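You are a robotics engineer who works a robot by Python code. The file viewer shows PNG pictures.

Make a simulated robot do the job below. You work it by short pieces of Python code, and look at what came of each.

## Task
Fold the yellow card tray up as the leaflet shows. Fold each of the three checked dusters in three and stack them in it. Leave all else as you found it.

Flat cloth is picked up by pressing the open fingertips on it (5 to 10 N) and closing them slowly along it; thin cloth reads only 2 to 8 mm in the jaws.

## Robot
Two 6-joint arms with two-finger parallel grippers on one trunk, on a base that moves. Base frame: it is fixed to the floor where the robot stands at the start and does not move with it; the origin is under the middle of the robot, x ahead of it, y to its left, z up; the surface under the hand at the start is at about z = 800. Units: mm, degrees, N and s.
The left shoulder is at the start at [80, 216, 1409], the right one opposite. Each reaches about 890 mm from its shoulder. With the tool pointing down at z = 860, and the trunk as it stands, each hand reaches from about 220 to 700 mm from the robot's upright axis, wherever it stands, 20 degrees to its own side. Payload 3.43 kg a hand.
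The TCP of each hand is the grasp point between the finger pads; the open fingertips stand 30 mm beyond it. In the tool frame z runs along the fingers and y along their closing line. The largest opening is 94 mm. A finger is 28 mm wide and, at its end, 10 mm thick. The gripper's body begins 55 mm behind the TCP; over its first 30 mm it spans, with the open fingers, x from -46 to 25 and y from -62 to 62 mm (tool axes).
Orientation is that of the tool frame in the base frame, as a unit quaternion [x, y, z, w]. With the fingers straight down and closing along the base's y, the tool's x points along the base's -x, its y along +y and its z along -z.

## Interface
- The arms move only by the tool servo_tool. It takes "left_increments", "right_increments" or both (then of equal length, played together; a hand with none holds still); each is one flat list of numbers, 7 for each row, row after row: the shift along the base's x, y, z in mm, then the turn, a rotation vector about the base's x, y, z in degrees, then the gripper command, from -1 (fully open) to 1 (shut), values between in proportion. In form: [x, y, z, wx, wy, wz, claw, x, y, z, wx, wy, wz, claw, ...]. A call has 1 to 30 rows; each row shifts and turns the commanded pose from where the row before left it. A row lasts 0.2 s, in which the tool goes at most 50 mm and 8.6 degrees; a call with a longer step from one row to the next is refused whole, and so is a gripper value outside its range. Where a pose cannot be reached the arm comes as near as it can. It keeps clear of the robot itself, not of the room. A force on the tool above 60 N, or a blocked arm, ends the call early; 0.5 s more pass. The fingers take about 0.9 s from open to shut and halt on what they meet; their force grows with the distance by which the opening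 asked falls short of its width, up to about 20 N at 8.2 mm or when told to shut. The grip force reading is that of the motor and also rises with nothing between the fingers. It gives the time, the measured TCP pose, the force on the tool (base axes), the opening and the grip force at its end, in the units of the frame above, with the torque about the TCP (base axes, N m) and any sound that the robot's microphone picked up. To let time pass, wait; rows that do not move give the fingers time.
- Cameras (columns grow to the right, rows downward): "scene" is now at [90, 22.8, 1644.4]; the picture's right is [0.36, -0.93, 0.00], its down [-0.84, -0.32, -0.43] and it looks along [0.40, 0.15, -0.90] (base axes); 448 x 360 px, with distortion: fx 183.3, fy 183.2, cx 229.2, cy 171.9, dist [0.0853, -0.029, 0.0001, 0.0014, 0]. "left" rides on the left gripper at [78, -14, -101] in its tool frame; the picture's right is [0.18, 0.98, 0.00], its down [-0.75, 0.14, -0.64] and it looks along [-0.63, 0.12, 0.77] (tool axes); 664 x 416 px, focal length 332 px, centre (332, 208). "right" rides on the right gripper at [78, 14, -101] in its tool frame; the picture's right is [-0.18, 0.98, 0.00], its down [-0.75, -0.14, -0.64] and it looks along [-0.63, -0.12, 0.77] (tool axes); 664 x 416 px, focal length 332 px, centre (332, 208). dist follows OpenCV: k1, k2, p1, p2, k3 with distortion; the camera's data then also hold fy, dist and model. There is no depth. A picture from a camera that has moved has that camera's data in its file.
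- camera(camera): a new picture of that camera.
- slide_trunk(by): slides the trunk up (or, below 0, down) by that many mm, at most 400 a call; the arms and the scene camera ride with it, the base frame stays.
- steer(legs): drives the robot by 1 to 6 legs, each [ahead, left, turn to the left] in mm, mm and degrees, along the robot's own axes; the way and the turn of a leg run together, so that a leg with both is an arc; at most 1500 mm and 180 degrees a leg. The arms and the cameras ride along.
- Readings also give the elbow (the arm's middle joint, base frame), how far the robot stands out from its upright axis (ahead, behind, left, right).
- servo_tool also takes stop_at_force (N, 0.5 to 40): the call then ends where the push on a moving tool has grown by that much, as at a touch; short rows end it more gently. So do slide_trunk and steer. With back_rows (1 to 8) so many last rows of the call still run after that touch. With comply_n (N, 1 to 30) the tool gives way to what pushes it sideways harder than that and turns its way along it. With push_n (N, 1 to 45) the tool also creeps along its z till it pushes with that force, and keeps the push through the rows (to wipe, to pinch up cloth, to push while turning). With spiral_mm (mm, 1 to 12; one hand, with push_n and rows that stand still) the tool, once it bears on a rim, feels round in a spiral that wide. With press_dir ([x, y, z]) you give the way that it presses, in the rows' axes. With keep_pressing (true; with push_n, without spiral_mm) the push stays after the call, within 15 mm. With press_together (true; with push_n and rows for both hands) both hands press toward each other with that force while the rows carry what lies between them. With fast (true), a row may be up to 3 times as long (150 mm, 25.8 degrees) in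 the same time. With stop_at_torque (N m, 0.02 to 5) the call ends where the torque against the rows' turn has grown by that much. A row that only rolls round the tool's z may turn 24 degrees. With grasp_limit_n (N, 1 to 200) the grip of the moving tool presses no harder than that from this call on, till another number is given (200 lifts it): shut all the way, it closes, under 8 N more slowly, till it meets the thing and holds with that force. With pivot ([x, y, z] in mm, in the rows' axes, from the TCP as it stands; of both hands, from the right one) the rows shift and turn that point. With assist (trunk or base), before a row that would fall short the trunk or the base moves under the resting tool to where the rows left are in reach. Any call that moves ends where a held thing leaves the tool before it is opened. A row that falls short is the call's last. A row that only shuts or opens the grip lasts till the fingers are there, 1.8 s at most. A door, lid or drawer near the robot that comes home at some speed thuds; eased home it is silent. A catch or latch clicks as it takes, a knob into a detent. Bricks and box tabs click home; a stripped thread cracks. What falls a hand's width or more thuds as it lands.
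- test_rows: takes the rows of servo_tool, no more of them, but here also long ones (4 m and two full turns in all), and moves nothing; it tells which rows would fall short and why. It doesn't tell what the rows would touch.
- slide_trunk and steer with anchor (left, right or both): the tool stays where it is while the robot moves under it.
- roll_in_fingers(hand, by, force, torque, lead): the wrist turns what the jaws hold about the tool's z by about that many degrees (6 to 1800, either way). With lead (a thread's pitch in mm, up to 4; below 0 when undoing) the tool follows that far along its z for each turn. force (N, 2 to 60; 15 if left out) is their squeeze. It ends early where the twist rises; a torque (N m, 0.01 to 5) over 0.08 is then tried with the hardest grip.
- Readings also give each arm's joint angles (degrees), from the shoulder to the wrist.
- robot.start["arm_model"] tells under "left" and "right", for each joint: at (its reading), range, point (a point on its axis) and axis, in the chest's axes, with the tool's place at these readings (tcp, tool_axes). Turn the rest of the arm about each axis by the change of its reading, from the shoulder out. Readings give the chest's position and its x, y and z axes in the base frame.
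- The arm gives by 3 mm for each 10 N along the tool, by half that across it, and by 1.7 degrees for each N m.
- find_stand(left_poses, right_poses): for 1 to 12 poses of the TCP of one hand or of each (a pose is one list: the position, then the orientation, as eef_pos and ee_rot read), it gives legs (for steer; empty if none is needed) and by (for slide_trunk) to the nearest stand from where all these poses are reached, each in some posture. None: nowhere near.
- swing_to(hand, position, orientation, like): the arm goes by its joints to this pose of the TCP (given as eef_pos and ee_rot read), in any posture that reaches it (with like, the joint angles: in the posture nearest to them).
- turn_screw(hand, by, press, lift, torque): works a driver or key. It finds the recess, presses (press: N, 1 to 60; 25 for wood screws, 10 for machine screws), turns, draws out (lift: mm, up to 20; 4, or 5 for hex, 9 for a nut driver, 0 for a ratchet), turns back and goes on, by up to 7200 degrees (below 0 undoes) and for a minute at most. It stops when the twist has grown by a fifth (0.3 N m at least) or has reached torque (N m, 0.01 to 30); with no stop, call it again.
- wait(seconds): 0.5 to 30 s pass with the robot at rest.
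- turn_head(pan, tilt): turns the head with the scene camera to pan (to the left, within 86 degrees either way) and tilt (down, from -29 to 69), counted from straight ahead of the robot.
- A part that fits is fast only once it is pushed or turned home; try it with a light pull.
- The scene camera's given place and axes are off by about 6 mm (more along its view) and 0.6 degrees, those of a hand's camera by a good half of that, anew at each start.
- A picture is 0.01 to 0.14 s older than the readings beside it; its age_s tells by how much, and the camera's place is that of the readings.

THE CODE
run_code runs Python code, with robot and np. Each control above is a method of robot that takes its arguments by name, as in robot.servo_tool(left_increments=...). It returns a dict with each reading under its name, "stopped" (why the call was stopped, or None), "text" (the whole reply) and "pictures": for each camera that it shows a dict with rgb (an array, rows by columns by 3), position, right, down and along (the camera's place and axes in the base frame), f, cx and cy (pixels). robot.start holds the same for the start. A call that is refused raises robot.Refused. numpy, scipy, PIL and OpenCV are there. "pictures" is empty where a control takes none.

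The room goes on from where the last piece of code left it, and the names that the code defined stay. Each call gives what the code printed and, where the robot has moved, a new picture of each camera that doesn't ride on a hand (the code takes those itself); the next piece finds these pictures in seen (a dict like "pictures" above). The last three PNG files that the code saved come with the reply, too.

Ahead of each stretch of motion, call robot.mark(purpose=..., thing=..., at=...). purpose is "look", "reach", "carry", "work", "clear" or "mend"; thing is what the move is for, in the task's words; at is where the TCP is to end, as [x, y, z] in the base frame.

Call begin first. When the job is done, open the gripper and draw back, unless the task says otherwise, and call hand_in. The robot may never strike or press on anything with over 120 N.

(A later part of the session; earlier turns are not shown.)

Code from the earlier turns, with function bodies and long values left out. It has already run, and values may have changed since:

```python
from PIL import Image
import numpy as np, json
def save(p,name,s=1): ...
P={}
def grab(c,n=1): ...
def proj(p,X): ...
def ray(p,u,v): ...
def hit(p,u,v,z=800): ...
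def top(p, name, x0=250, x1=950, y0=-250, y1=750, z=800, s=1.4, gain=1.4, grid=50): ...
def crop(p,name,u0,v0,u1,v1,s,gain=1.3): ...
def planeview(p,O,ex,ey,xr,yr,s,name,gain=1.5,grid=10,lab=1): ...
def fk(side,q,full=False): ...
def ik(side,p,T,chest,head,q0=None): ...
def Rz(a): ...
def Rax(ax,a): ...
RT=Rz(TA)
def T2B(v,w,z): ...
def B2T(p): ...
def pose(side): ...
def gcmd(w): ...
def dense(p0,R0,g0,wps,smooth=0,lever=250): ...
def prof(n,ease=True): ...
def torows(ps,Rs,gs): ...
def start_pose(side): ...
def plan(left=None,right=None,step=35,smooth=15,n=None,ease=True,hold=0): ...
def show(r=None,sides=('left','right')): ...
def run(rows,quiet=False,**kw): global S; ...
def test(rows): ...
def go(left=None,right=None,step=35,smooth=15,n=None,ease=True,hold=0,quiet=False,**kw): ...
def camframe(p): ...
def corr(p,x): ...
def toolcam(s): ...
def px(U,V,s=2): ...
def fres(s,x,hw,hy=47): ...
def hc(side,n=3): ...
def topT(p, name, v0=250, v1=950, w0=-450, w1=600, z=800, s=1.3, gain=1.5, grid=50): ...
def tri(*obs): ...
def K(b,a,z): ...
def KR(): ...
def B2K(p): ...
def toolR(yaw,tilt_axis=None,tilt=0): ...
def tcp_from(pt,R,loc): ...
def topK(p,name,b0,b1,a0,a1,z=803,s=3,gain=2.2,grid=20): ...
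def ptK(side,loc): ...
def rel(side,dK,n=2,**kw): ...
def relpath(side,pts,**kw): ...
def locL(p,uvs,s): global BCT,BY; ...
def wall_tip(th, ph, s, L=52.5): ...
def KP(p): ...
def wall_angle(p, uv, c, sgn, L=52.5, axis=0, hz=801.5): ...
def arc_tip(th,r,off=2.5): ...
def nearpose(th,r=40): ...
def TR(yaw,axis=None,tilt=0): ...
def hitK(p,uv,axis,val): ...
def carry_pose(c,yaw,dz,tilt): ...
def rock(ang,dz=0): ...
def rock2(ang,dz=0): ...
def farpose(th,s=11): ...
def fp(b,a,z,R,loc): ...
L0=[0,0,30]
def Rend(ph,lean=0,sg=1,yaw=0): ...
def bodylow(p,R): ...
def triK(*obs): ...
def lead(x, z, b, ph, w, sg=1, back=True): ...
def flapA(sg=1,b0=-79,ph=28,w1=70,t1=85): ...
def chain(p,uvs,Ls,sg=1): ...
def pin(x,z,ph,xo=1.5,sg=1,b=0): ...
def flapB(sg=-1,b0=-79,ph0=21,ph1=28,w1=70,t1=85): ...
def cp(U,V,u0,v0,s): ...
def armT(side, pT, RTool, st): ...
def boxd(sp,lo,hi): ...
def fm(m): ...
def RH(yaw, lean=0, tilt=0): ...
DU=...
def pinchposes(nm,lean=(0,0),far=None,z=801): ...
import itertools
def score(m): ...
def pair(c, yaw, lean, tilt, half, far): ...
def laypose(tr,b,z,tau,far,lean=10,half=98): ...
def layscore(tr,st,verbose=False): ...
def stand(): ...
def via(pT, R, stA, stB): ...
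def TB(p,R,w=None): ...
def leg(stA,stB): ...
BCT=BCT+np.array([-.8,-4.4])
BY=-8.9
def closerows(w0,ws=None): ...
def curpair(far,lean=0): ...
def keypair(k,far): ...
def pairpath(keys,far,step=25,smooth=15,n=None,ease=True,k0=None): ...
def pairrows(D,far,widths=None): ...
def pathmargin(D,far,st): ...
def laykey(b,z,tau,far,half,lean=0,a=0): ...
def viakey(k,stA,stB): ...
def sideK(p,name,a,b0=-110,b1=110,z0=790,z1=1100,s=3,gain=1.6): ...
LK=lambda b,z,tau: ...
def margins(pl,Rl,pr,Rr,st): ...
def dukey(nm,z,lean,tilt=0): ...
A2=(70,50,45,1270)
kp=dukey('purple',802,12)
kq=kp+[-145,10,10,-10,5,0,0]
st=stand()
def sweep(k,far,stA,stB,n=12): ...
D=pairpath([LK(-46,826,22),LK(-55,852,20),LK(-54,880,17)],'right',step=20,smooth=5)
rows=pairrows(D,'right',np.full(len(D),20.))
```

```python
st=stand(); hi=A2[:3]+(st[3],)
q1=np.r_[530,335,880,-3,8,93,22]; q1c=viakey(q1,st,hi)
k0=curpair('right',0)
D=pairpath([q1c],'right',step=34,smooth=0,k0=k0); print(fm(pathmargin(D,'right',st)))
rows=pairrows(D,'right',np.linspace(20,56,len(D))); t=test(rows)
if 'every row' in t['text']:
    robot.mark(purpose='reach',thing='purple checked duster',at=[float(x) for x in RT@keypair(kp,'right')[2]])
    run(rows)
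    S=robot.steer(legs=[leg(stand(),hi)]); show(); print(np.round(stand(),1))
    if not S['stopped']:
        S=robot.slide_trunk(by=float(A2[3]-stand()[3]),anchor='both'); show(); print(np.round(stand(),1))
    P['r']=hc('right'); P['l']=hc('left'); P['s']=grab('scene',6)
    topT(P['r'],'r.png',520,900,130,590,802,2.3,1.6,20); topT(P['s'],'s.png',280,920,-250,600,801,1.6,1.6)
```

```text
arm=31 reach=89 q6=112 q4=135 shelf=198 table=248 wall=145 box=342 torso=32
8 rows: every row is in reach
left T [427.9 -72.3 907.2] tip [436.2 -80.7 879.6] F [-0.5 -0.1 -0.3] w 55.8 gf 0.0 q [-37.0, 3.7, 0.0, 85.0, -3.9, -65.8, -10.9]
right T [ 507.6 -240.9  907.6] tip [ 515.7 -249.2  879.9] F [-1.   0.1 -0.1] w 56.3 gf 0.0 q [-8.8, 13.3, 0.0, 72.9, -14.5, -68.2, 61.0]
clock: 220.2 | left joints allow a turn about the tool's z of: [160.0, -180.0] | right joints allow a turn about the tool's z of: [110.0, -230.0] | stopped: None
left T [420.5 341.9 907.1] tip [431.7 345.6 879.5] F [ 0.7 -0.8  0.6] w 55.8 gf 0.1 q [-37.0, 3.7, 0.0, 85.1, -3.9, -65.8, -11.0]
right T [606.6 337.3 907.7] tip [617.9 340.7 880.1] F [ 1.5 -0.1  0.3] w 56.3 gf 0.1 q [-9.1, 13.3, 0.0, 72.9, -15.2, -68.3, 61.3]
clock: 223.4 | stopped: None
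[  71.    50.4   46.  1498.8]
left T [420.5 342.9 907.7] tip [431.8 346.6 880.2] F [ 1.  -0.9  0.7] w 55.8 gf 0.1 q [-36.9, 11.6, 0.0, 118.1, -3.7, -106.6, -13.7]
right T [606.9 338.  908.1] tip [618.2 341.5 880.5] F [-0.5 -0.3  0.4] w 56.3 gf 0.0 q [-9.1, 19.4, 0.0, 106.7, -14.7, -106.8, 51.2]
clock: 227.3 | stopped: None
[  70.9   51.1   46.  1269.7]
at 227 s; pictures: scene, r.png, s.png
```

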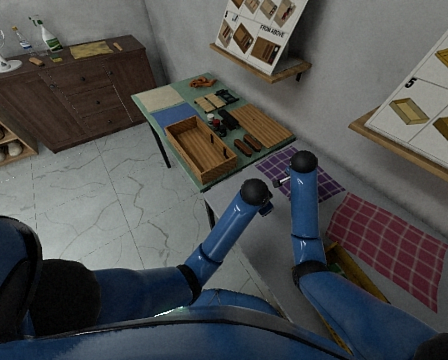

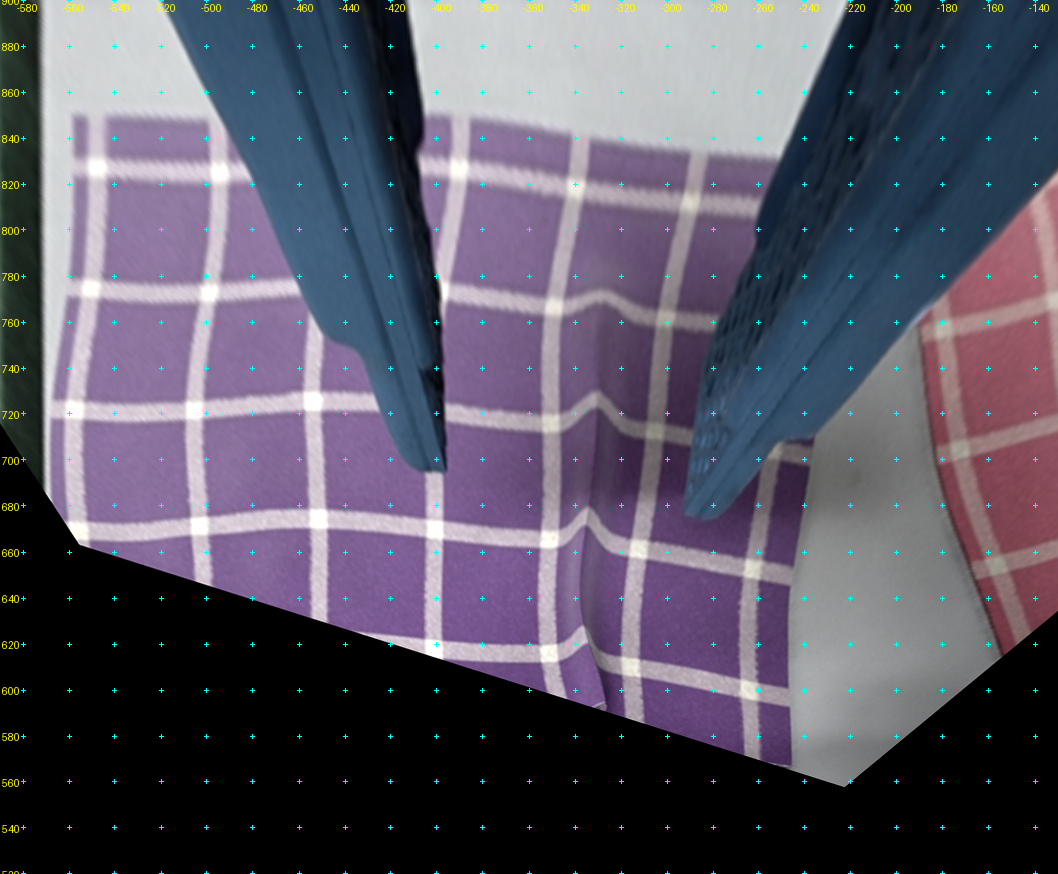

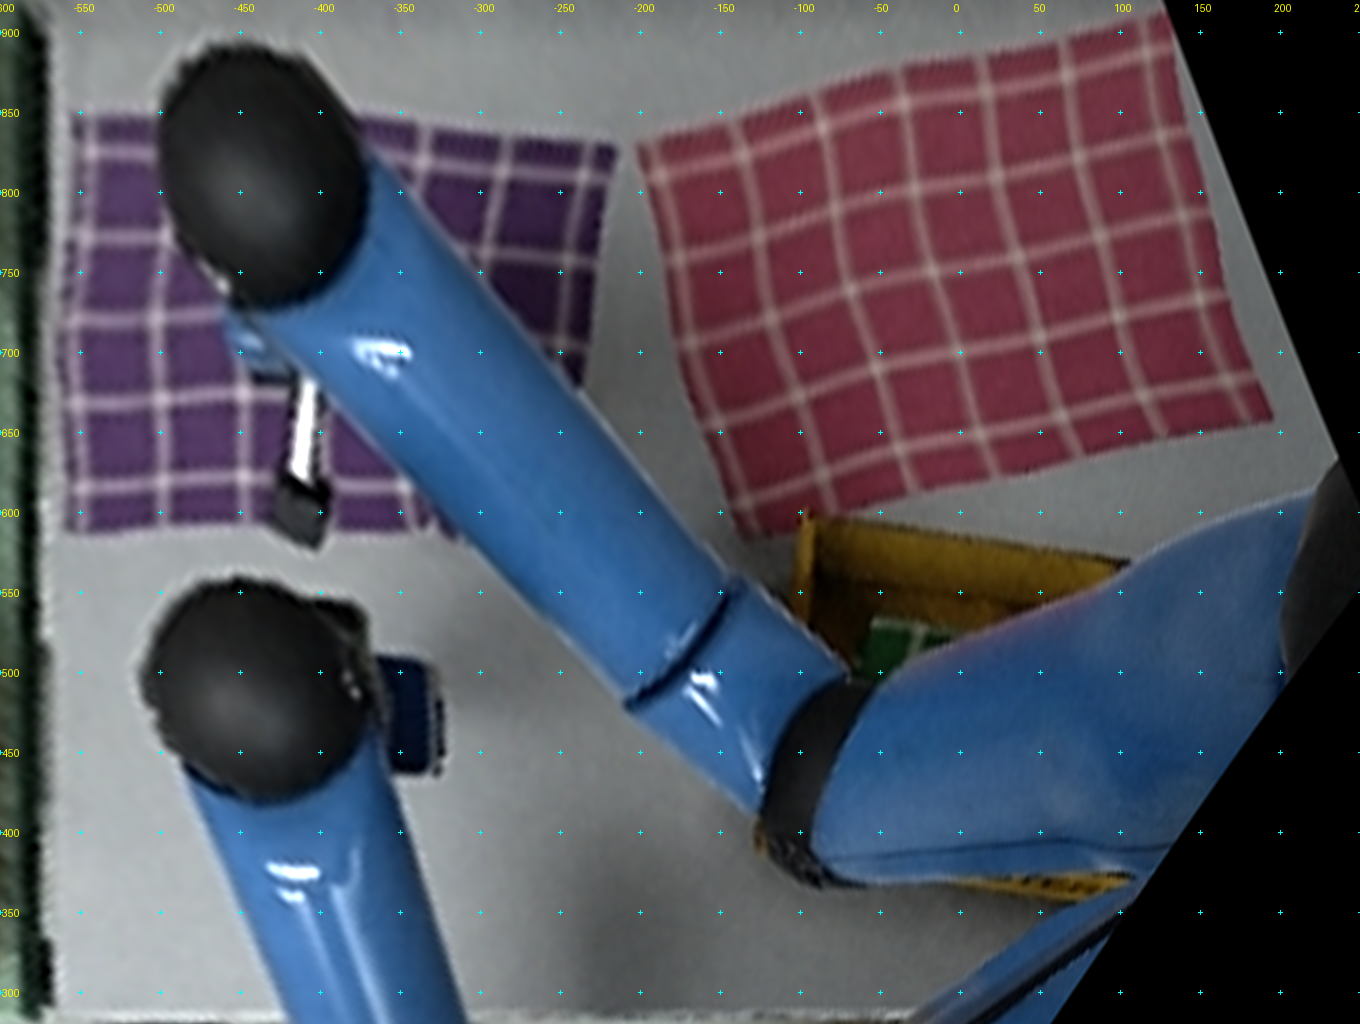

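```python
DU['purple']=(np.array([612,348.5]),np.array([795,339.5]),'right'); kp=dukey('purple',801.3,12)
k0=curpair('right',22); st=stand()
D=pairpath([kp+[-60,0,40,0,3,0,4],kp+[-6,0,26,0,0,0,0],kp+[0,0,12,0,0,0,0],kp],'right',step=26,smooth=8,k0=k0)
print(fm(pathmargin(D,'right',st))); print(np.round(D[:,2]))
rows=pairrows(D,'right',np.full(len(D),56.))
for s in rows: rows[s]=np.r_[rows[s],[[0,0,0,0,0,0,gcmd(56)]]]
t=test(rows)
if 'every row' in t['text']:
    run(rows)
    P['r']=hc('right'); P['l']=hc('left')
    crop(P['l'],'l.png',0,0,664,416,1.6,1.4); crop(P['r'],'r.png',0,0,664,416,1.6,1.4)
```

```text
arm=29 reach=32 q6=25 q4=87 shelf=38 table=82 wall=363 box=170 torso=45
[880. 878. 873. 866. 859. 852. 844. 838. 832. 823. 808. 801.]
12 rows: every row is in reach
left T [605.4 347.9 833.8] tip [611.7 347.7 804.5] F [-1.  -0.5  6.9] w 55.6 gf 0.1 q [-37.2, 44.4, 0.0, 51.5, 2.2, -84.1, -11.1]
right T [787.5 339.9 833.4] tip [793.7 339.6 804.1] F [0.6 0.5 4.9] w 56.3 gf 0.1 q [6.4, 45.2, 0.0, 49.9, -8.1, -86.3, 41.9]
clock: 229.8 | left joints allow a turn about the tool's z of: [160.0, -180.0] | right joints allow a turn about the tool's z of: [130.0, -210.0] | stopped: None
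at 230 s; pictures: scene, l.png, r.png
```

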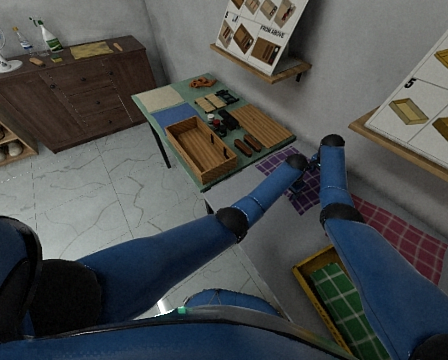

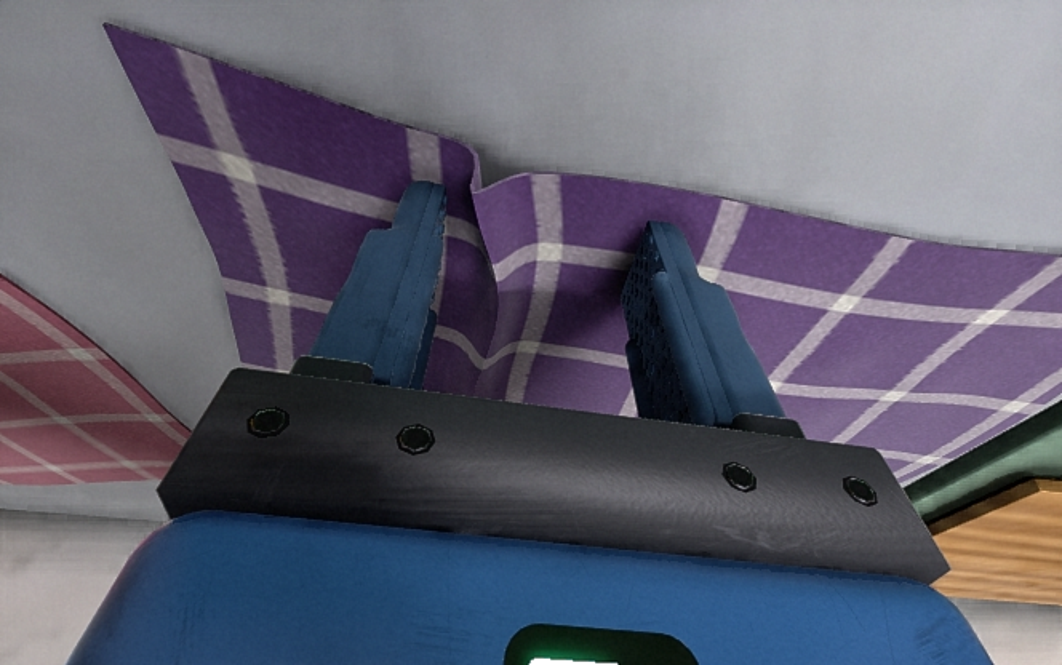

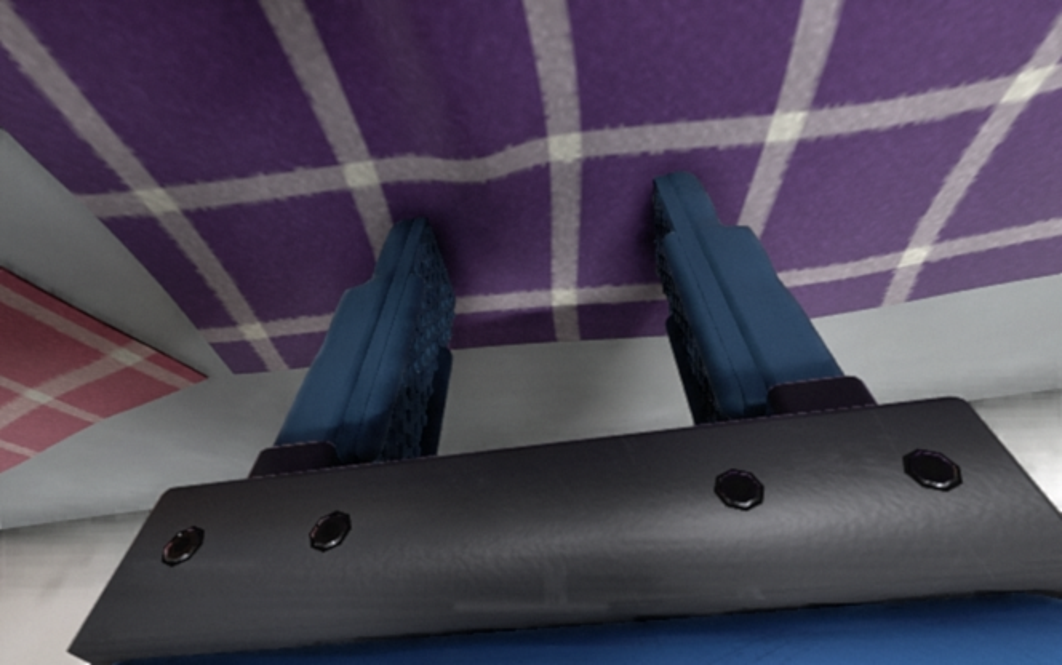

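```python
robot.mark(purpose='work',thing='purple checked duster (pinch up its third line)',at=[float(x) for x in pose('right')[0]])
ws=[49,42,35,28,21,14,0]
rl=closerows(56,ws); rr=closerows(56,ws); rl[0,2]=-.4; rr[0,2]=-1.4
run({'left':rl,'right':rr})
P['r']=hc('right'); P['l']=hc('left')
crop(P['l'],'l.png',0,0,664,416,1.6,1.4); crop(P['r'],'r.png',0,0,664,416,1.6,1.4)
```

```text
left T [606.5 347.7 833.8] tip [612.7 347.4 804.5] F [-0.1 -0.8  7.4] w 5.0 gf 4.6 q [-37.2, 44.8, 0.0, 50.9, 2.4, -84.0, -11.3]
right T [787.9 340.3 833.2] tip [794.  340.  803.8] F [-1.4  0.4  8.3] w 2.3 gf 20.3 q [6.5, 45.8, 0.0, 49.0, -7.9, -86.3, 41.8]
clock: 237.3 | left joints allow a turn about the tool's z of: [160.0, -180.0] | right joints allow a turn about the tool's z of: [130.0, -210.0] | stopped: None
at 237 s; pictures: scene, l.png, r.png
```

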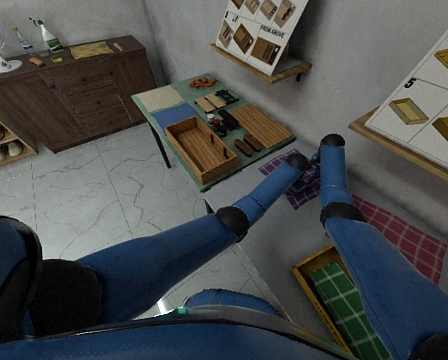

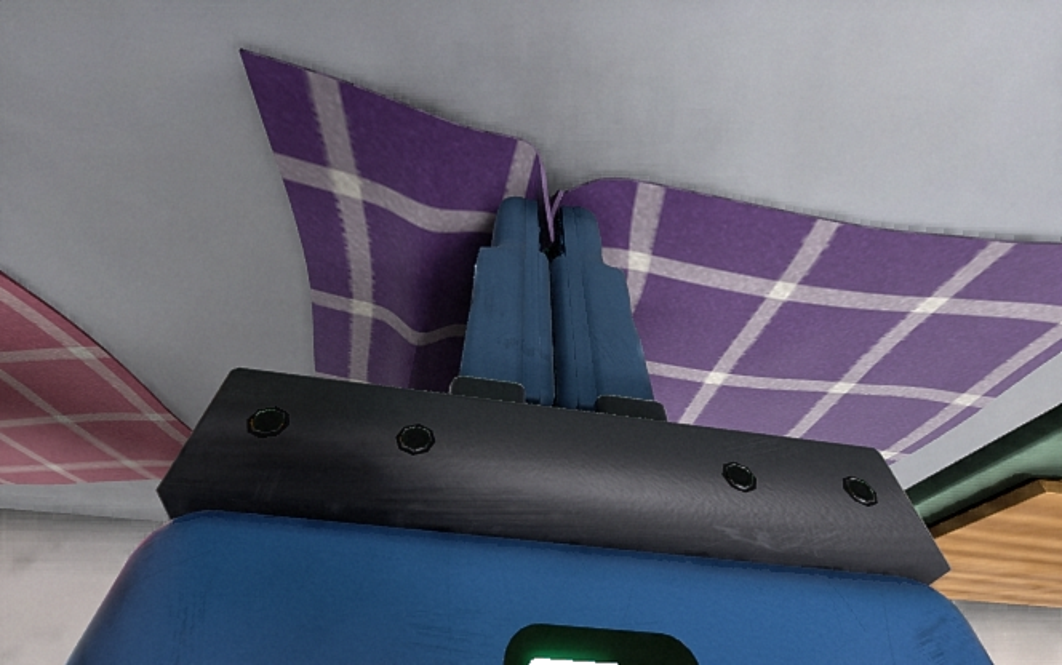

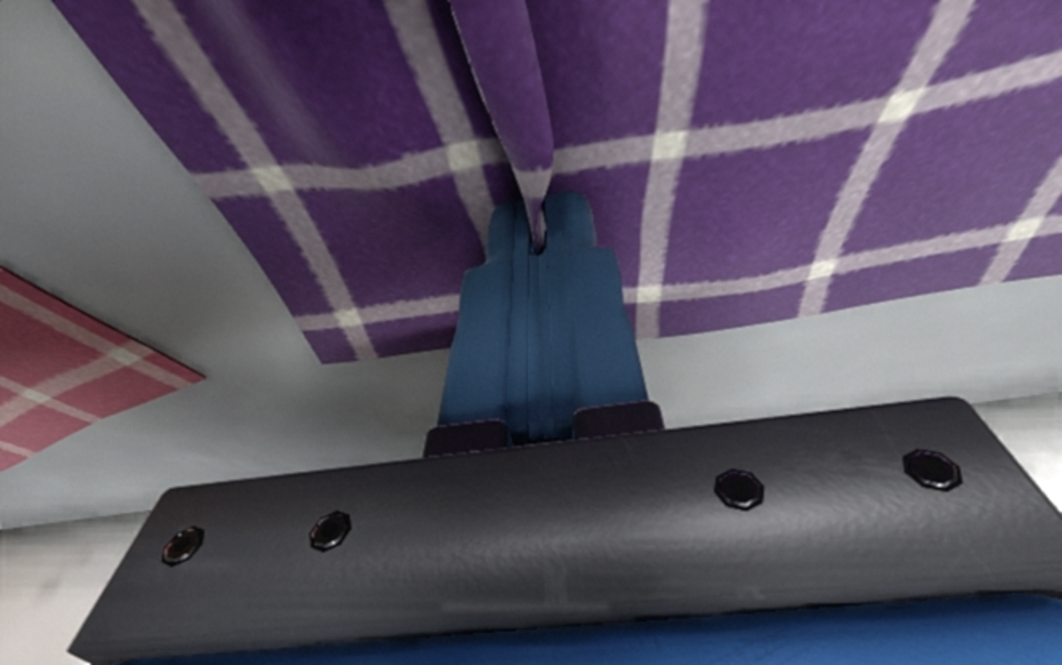

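```python
k0=curpair('right',12); print(np.round(k0,1)); st=stand(); HALF=k0[5]+1.5
kq=k0+[-150,6,26,-10,7,1.5,0]; ks=k0.copy(); ks[2]-=3.3
D=pairpath([k0+[-6,0,16,0,0,0,0],kq],'right',step=22,smooth=8,k0=ks); print(fm(pathmargin(D,'right',st)))
for dz in (80,160,229): print('up',dz,fm(margins(*keypair(kq+[0,0,dz,0,0,0,0],'right'),st[:3]+(st[3]+dz,))))
rows=pairrows(D,'right'); t=test(rows)
if 'every row' in t['text']:
    robot.mark(purpose='carry',thing='purple checked duster (draw it out and lift it)',at=[float(x) for x in RT@keypair(kq,'right')[2]+[0,0,229]])
    run(rows)
    if not S['stopped'] and min(S['left_grip_width'],S['right_grip_width'])>0.8:
        S=robot.slide_trunk(by=229); show(); print(np.round(stand(),1))
    P['r']=hc('right'); P['l']=hc('left'); P['s']=grab('scene',6)
    crop(P['l'],'l.png',0,0,664,416,1.6,1.4); crop(P['r'],'r.png',0,0,664,416,1.6,1.4)
```

```text
[703.3 343.7 804.1  -2.4  -0.1  90.7  12. ]
arm=28 reach=30 q6=31 q4=143 shelf=49 table=89 wall=363 box=164 torso=52
up 80 arm=31 reach=162 q6=31 q4=143 shelf=53 table=169 wall=363 box=193 torso=52
up 160 arm=31 reach=162 q6=31 q4=143 shelf=40 table=249 wall=363 box=230 torso=52
up 229 arm=31 reach=162 q6=31 q4=143 shelf=28 table=318 wall=363 box=267 torso=52
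10 rows: every row is in reach
left T [455.8 367.3 858. ] tip [462.5 369.6 828.8] F [-0.1 -1.   0.1] w 2.7 gf 19.9 q [-33.9, 18.8, 0.0, 99.7, -1.6, -104.9, -25.7]
right T [637.3 327.  858.2] tip [644.  329.1 829. ] F [ 1.4 -1.   0.3] w 2.3 gf 19.7 q [-2.8, 22.0, 0.0, 94.7, -7.4, -105.0, 59.4]
clock: 239.9 | left joints allow a turn about the tool's z of: [140.0, -190.0] | right joints allow a turn about the tool's z of: [110.0, -230.0] | stopped: None
left T [ 455.6  368.1 1086.9] tip [ 462.3  370.3 1057.7] F [ 0.2  0.3 -0.7] w 2.7 gf 19.6 q [-33.9, 18.8, 0.0, 99.7, -1.6, -104.9, -25.7]
right T [ 637.3  326.9 1086.7] tip [ 644.   329.  1057.5] F [ 0.7 -0.  -0.7] w 2.3 gf 20.6 q [-2.8, 22.0, 0.0, 94.7, -7.3, -105.0, 59.3]
clock: 243.3 | stopped: None
[  71.    51.1   46.  1498.5]
at 243 s; pictures: scene, l.png, r.png
```

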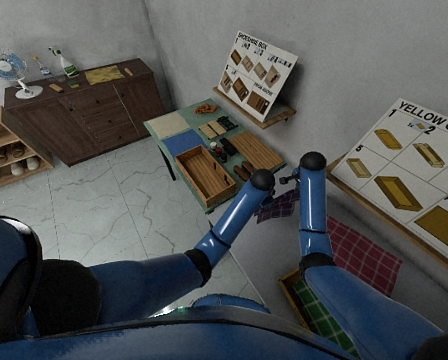

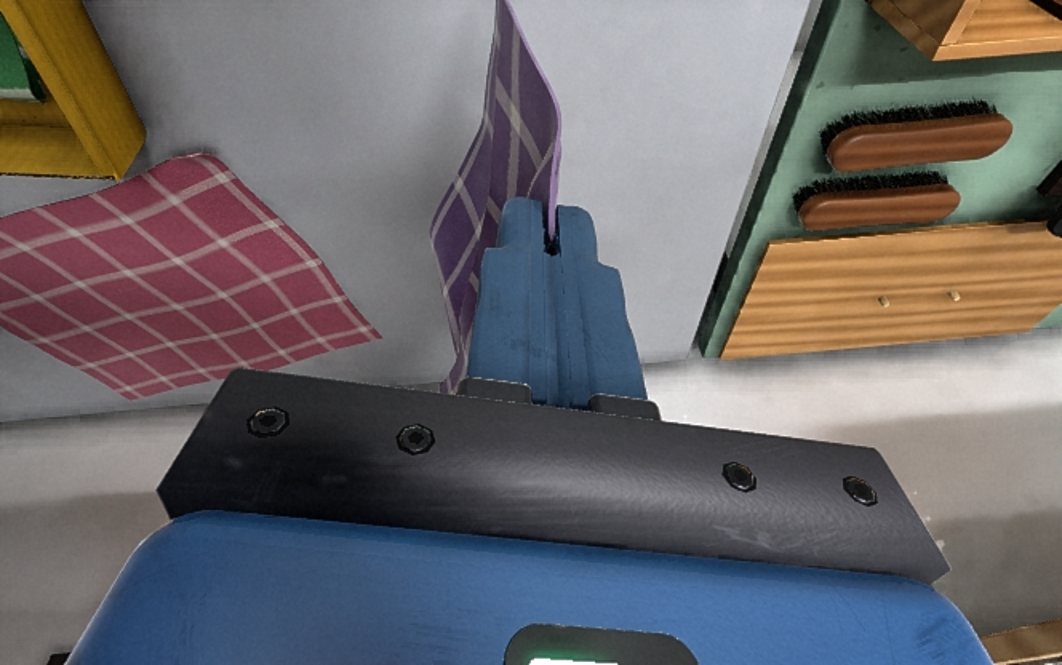

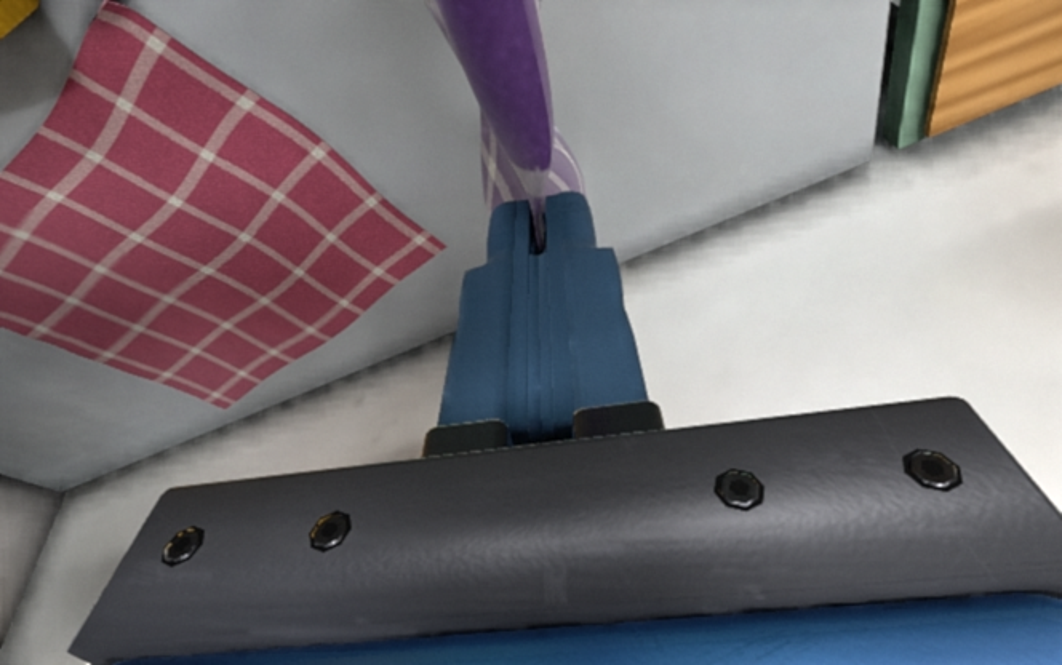

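```python
DU['red']=(np.array([637,39.]),np.array([814,86.]),'left')
def traym(k,far,st):
    a=keypair(k,far); sp=np.r_[armT('left',a[0],a[1],st)['sp'][:11],armT('right',a[2],a[3],st)['sp'][:11]]
    q=sp.copy(); q[:,:3]=(sp[:,:3]-np.r_[BCT,0])@Rz(BY)
    return boxd(q,[-92,-168,800],[92,168,857])
kr_=dukey('red',802,12); print(np.round(kr_,1))
best=[]
for v,w,th in itertools.product((50,70),(120,150,180,210,240),(-17,-21,-25,-29,-33)):
    sl=1e9
    for far in ('right','left'):
        for b,z,tau in [(-62,1085,33),(56,912,22),(-36,822,22)]:
            sl=min(sl,score(margins(*keypair(laykey(b,z,tau,far,92,12,12 if far=='right' else -12),far),(v,w,th,1499))))
    if sl<0: continue
    for cz in (1230,1260,1290):
        st=(v,w,th,cz); sp=min(score(margins(*keypair(kr_,'left'),st)),traym(kr_,'left',st)-15)
        if sp<5: continue
        bq=(-99,)
        for cv,cw,yw,tl_ in itertools.product((600,620,640),(110,140),(60,72,85),(-15,-25,-35)):
            kq=np.r_[cv,cw,835,yw,tl_,92,12]; sq=min(score(margins(*keypair(kq,'left'),st)),traym(kq,'left',st)-15)
            if sq<bq[0]: continue
            for dz in (150,1499-cz): sq=min(sq,score(margins(*keypair(kq+[0,0,dz,0,0,0,0],'left'),(v,w,th,cz+dz))))
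            if sq>bq[0]: bq=(sq,cv,cw,yw,tl_)
        best.append((min(sl,sp,bq[0])+.1*(sl+sp+bq[0]),sl,sp,st,bq))
best.sort(key=lambda x:-x[0])
for b in best[:12]: print(np.round(b[:3]),b[3],np.round(b[4]))
```

```text
[725.5  62.5 802.   14.9   0.   91.6  12. ]
at 243 s; pictures: none, as the robot has not moved
```

```python
for stb in [(50,180,-21,1499),(70,160,-21,1499),(50,210,-27,1499),(10,110,-16,1499),(-10,100,-15,1499)]:
    print(stb)
    for far in ('right','left'):
        for b,z,tau in [(-62,1085,33),(-36,822,22)]:
            print('  ',far,b,z,fm(margins(*keypair(laykey(b,z,tau,far,92,12,12 if far=='right' else -12),far),stb)))
    for cz in (1230,1270): print('   pinch',cz,fm(margins(*keypair(kr_,'left'),stb[:3]+(cz,))),round(traym(kr_,'left',stb[:3]+(cz,))))
```

```text
(50, 180, -21, 1499)
   right -62 1085 arm=31 reach=358 q6=65 q4=22 shelf=275 table=295 wall=290 box=268 torso=24
   right -36 822 arm=31 reach=140 q6=168 q4=174 shelf=307 table=187 wall=283 box=275 torso=32
   left -62 1085 arm=31 reach=271 q6=-5 q4=27 shelf=283 table=289 wall=167 box=330 torso=-4
   left -36 822 arm=31 reach=86 q6=110 q4=180 shelf=313 table=187 wall=160 box=336 torso=15
   pinch 1230 arm=30 reach=19 q6=49 q4=214 shelf=70 table=88 wall=326 box=328 torso=32 34
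   pinch 1270 arm=30 reach=6 q6=68 q4=228 shelf=70 table=117 wall=326 box=356 torso=32 64
(70, 160, -21, 1499)
   right -62 1085 arm=31 reach=376 q6=65 q4=15 shelf=275 table=297 wall=284 box=262 torso=19
   right -36 822 arm=31 reach=150 q6=165 q4=163 shelf=307 table=187 wall=283 box=273 torso=33
   left -62 1085 arm=31 reach=290 q6=-11 q4=17 shelf=283 table=284 wall=167 box=324 torso=-9
   left -36 822 arm=31 reach=101 q6=105 q4=169 shelf=313 table=187 wall=160 box=328 torso=14
   pinch 1230 arm=30 reach=45 q6=43 q4=199 shelf=70 table=79 wall=308 box=326 torso=29 24
   pinch 1270 arm=30 reach=31 q6=61 q4=213 shelf=70 table=107 wall=308 box=343 torso=28 53
(50, 210, -27, 1499)
   right -62 1085 arm=31 reach=353 q6=59 q4=32 shelf=275 table=289 wall=290 box=254 torso=25
   right -36 822 arm=31 reach=126 q6=172 q4=175 shelf=307 table=187 wall=283 box=262 torso=32
   left -62 1085 arm=31 reach=262 q6=-9 q4=43 shelf=283 table=288 wall=167 box=325 torso=1
   left -36 822 arm=31 reach=81 q6=107 q4=198 shelf=313 table=187 wall=160 box=331 torso=21
   pinch 1230 arm=30 reach=28 q6=57 q4=233 shelf=70 table=101 wall=354 box=314 torso=30 49
   pinch 1270 arm=30 reach=15 q6=76 q4=249 shelf=70 table=130 wall=354 box=340 torso=29 79
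(10, 110, -16, 1499)
   right -62 1085 arm=31 reach=351 q6=55 q4=22 shelf=275 table=321 wall=234 box=339 torso=35
   right -36 822 arm=31 reach=126 q6=154 q4=172 shelf=307 table=187 wall=247 box=336 torso=32
   left -62 1085 arm=31 reach=303 q6=13 q4=24 shelf=283 table=300 wall=167 box=360 torso=14
   left -36 822 arm=31 reach=102 q6=123 q4=179 shelf=313 table=187 wall=160 box=369 torso=27
   pinch 1230 arm=20 reach=-8 q6=63 q4=246 shelf=63 table=110 wall=267 box=390 torso=31 55
   pinch 1270 arm=22 reach=-21 q6=83 q4=263 shelf=58 table=140 wall=266 box=410 torso=31 85
(-10, 100, -15, 1499)
   right -62 1085 arm=31 reach=337 q6=52 q4=27 shelf=275 table=326 wall=229 box=361 torso=34
   right -36 822 arm=31 reach=116 q6=153 q4=178 shelf=307 table=187 wall=238 box=352 torso=30
   left -62 1085 arm=31 reach=300 q6=20 q4=30 shelf=283 table=305 wall=167 box=375 torso=19
   left -36 822 arm=31 reach=97 q6=128 q4=185 shelf=313 table=187 wall=160 box=384 torso=30
   pinch 1230 arm=17 reach=-27 q6=73 q4=267 shelf=64 table=125 wall=259 box=396 torso=33 70
   pinch 1270 arm=19 reach=-39 q6=94 q4=286 shelf=59 table=156 wall=259 box=414 torso=33 102
at 243 s; pictures: none, as the robot has not moved
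```

```python
best=[]
for v,w,th in itertools.product((55,70),(160,185,210),(-21,-25,-29)):
    sl=1e9
    for far,b,z,tau in [('right',-50,1090,33),('right',-58,1030,30),('right',56,912,22),('right',-36,822,22),('left',50,1085,36),('left',-10,1075,40),('left',-58,1035,38),('left',56,920,24),('left',-36,830,22)]:
        sl=min(sl,score(margins(*keypair(laykey(b,z,tau,far,92,12,12 if far=='right' else -12),far),(v,w,th,1499))))
    for cz in (1240,1270):
        st=(v,w,th,cz); sp=min(score(margins(*keypair(kr_,'left'),st)),traym(kr_,'left',st)-15)
        if sp<5: continue
        bq=(-99,)
        for cv,cw,yw,tl_ in itertools.product((600,620,640),(80,110,140),(50,65,80),(-15,-25,-35)):
            kq=np.r_[cv,cw,835,yw,tl_,92,12]; sq=min(score(margins(*keypair(kq,'left'),st)),traym(kq,'left',st)-15)
            if sq<bq[0]: continue
            for dz in (150,1499-cz): sq=min(sq,score(margins(*keypair(kq+[0,0,dz,0,0,0,0],'left'),(v,w,th,cz+dz))))
            if sq>bq[0]: bq=(sq,cv,cw,yw,tl_)
        best.append((min(sl,sp,bq[0])+.1*(sl+sp+bq[0]),sl,sp,st,bq))
best.sort(key=lambda x:-x[0])
for b in best[:12]: print(np.round(b[:3]),b[3],np.round(b[4]))
```

```text
[18. 13. 15.] (55, 185, -29, 1270) [ 16. 600.  80.  65. -25.]
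[16. 13. 15.] (55, 185, -29, 1240) [ 12. 620.  80.  80. -25.]
[15. 11. 13.] (55, 160, -29, 1270) [ 16. 600.  80.  65. -25.]
[15. 11. 15.] (55, 210, -29, 1270) [ 16. 600.  80.  65. -25.]
[15. 11. 15.] (55, 210, -29, 1240) [ 15. 620.  80.  80. -25.]
[14. 10. 14.] (55, 160, -25, 1270) [ 16. 600.  80.  65. -25.]
[14. 11. 13.] (55, 160, -29, 1240) [ 11. 600. 140.  80. -35.]
[14. 10. 15.] (55, 160, -25, 1240) [ 13. 620.  80.  80. -25.]
[13.  9. 15.] (70, 160, -29, 1270) [ 16. 600.  80.  65. -25.]
[13.  9. 13.] (70, 160, -29, 1240) [ 11. 600. 140.  80. -35.]
[12.  8. 15.] (70, 185, -29, 1270) [ 16. 600.  80.  65. -25.]
[11.  8. 15.] (70, 185, -29, 1240) [ 10. 620.  80.  80. -25.]
at 243 s; pictures: none, as the robot has not moved
```

```python
st=stand(); STB=(55,185,-28,st[3]); AOFF=12
k1=laykey(-50,1092,33,'right',HALF,12,AOFF); kc=viakey(k1,st,STB); print(np.round(kc,1))
D=pairpath([kc],'right',step=24,smooth=0); print(fm(pathmargin(D,'right',st))); print('sweep',fm(sweep(kc,'right',st,STB)))
rows=pairrows(D,'right'); t=test(rows)
if 'every row' in t['text'] and score(pathmargin(D,'right',st))>0 and score(sweep(kc,'right',st,STB))>0:
    robot.mark(purpose='carry',thing='purple checked duster (to the tray)',at=[float(x) for x in RT@keypair(k1,'right')[2]])
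    run(rows)
    if not S['stopped'] and min(S['left_grip_width'],S['right_grip_width'])>0.8:
        S=robot.steer(legs=[leg(stand(),STB)]); show(); print(np.round(stand(),1), np.round(curpair('right'),1), np.round(k1,1))
    P['r']=hc('right'); P['l']=hc('left'); P['s']=grab('scene',6)
    crop(P['l'],'l.png',0,0,664,416,1.6,1.4); crop(P['r'],'r.png',0,0,664,416,1.6,1.4); crop(P['s'],'s.png',150,130,340,290,6,1.6)
```

```text
[ 368.3  326.4 1092.   -24.9   33.    92.2   12. ]
arm=31 reach=165 q6=28 q4=21 shelf=26 table=276 wall=290 box=265 torso=30
sweep arm=31 reach=353 q6=60 q4=21 shelf=192 table=278 wall=259 box=262 torso=32
11 rows: every row is in reach
left T [ 271.8  352.6 1117.4] tip [ 284.   364.6 1092.8] F [ 1.7 -0.3  0.1] w 2.7 gf 20.0 q [-42.6, -16.5, 0.0, 140.2, -22.1, -95.5, -39.3]
right T [ 439.9  276.  1117.4] tip [ 452.1  287.7 1092.6] F [ 1.4 -0.6  0.7] w 2.3 gf 19.9 q [-26.5, -11.0, 0.0, 135.9, -15.7, -93.9, 95.0]
clock: 248.0 | left joints allow a turn about the tool's z of: [130.0, -210.0] | right joints allow a turn about the tool's z of: [70.0, -260.0] | stopped: None
left T [ 400.9   81.4 1117.2] tip [ 415.8   73.1 1092.6] F [ 0.4 -1.8 -1. ] w 2.7 gf 19.4 q [-42.6, -16.4, 0.0, 140.1, -22.1, -95.5, -39.3]
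right T [ 375.8 -100.9 1116.8] tip [ 390.8 -109.3 1092.2] F [ 0.3 -0.4 -0.4] w 2.3 gf 20.3 q [-26.6, -11.4, 0.0, 135.9, -15.9, -93.1, 95.2]
clock: 251.5 | stopped: None
[  53.4  186.7  -27.1 1498.5] [ 403.3  -18.1 1092.4  -97.8   32.9   92.1    0. ] [ 401.7  -24.8 1092.   -98.9   33.    92.2   12. ]
at 252 s; pictures: scene, l.png, r.png, s.png
```

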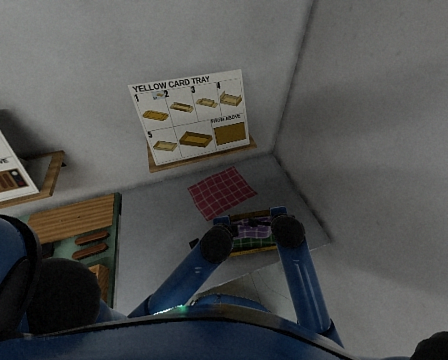

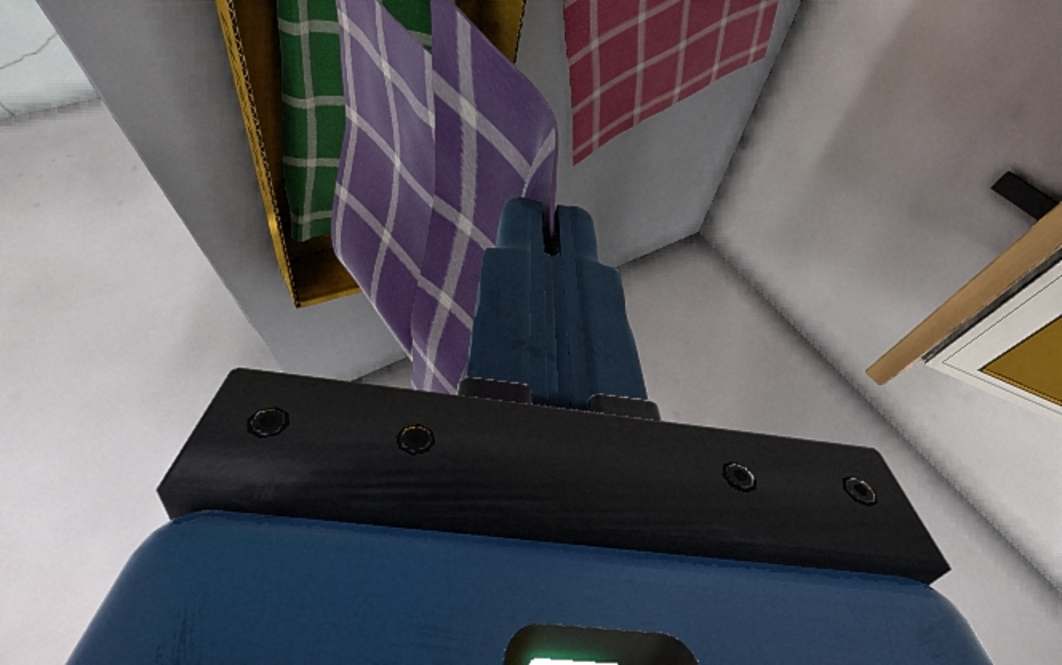

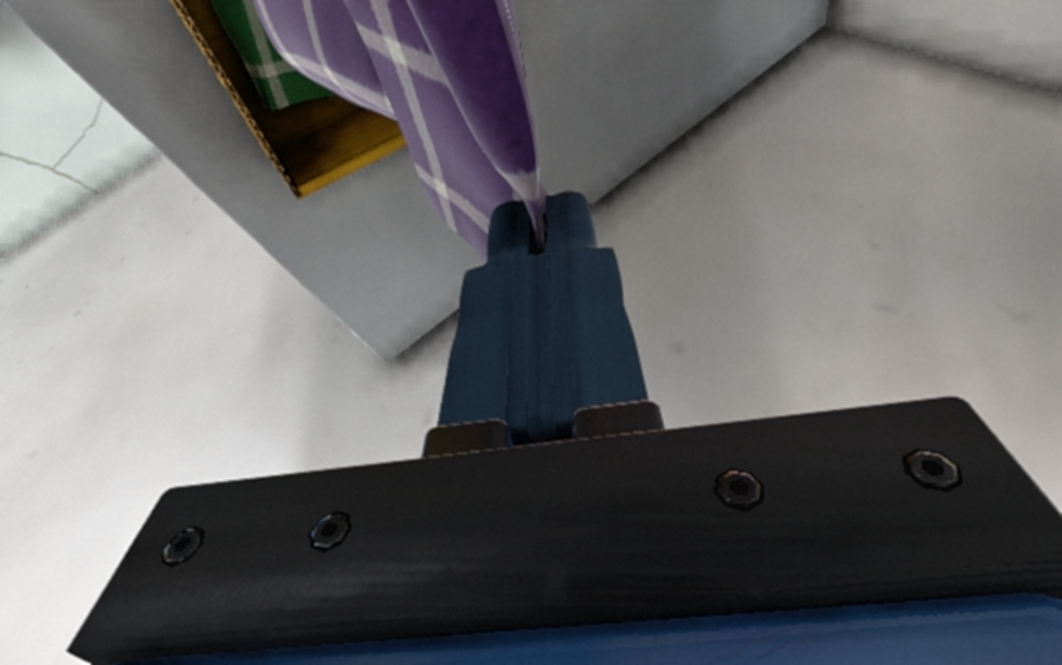

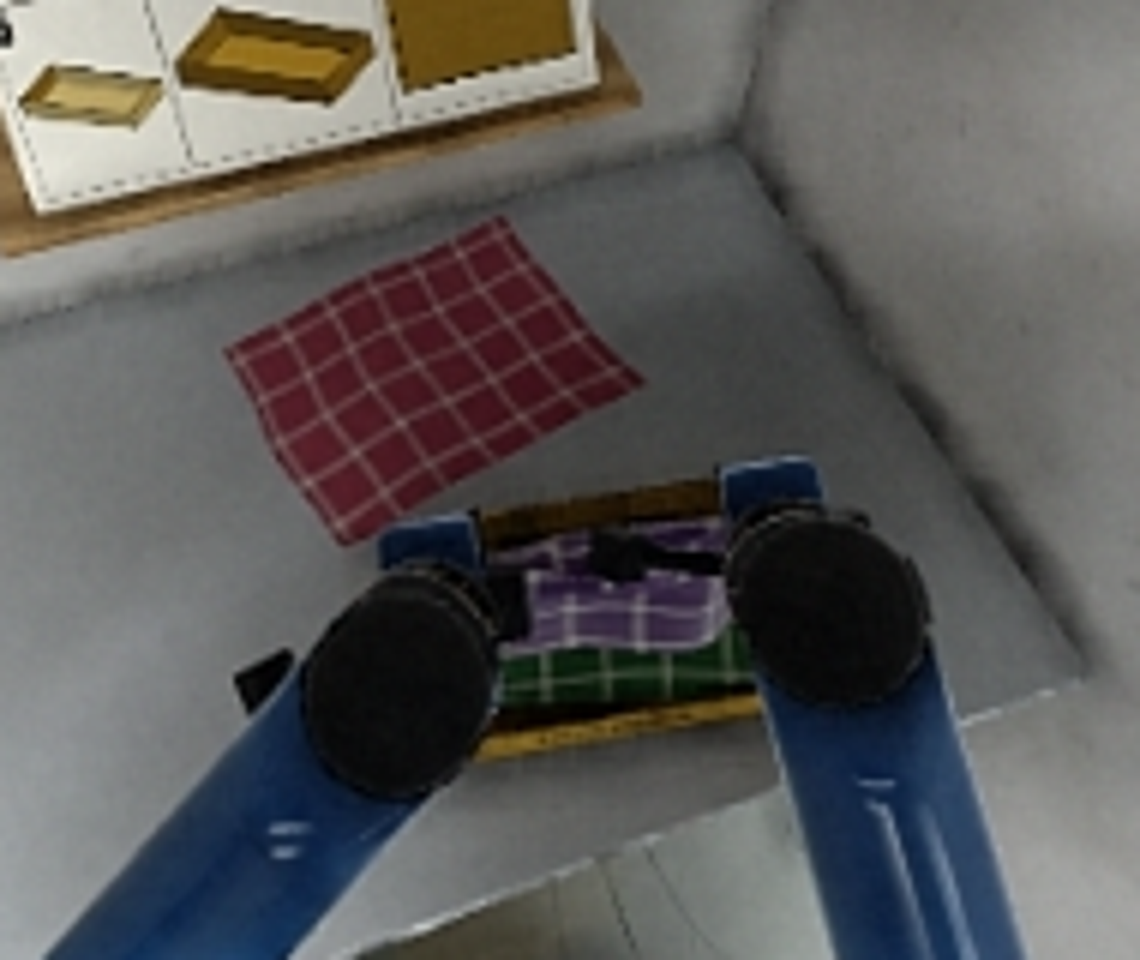

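```python
crop(P['l'],'l.png',160,0,380,260,4.5,1.8); crop(P['r'],'r.png',110,0,360,180,4.5,1.8); crop(grab('scene',16),'s.png',220,205,290,255,16,1.8)
print(np.round(ptK('left',L0),1),np.round(ptK('right',L0),1),np.round(B2K(P['l']['position'])),np.round(B2K(P['r']['position'])),np.round(B2K(P['s']['position'])))
```

```text
[ -51.1  110.9 1092.6] [ -47.7  -73.1 1092.2] [-131.  217. 1181.] [ -98.   24. 1187.] [-321.  145. 1750.]
at 253 s; pictures: l.png, r.png, s.png
```

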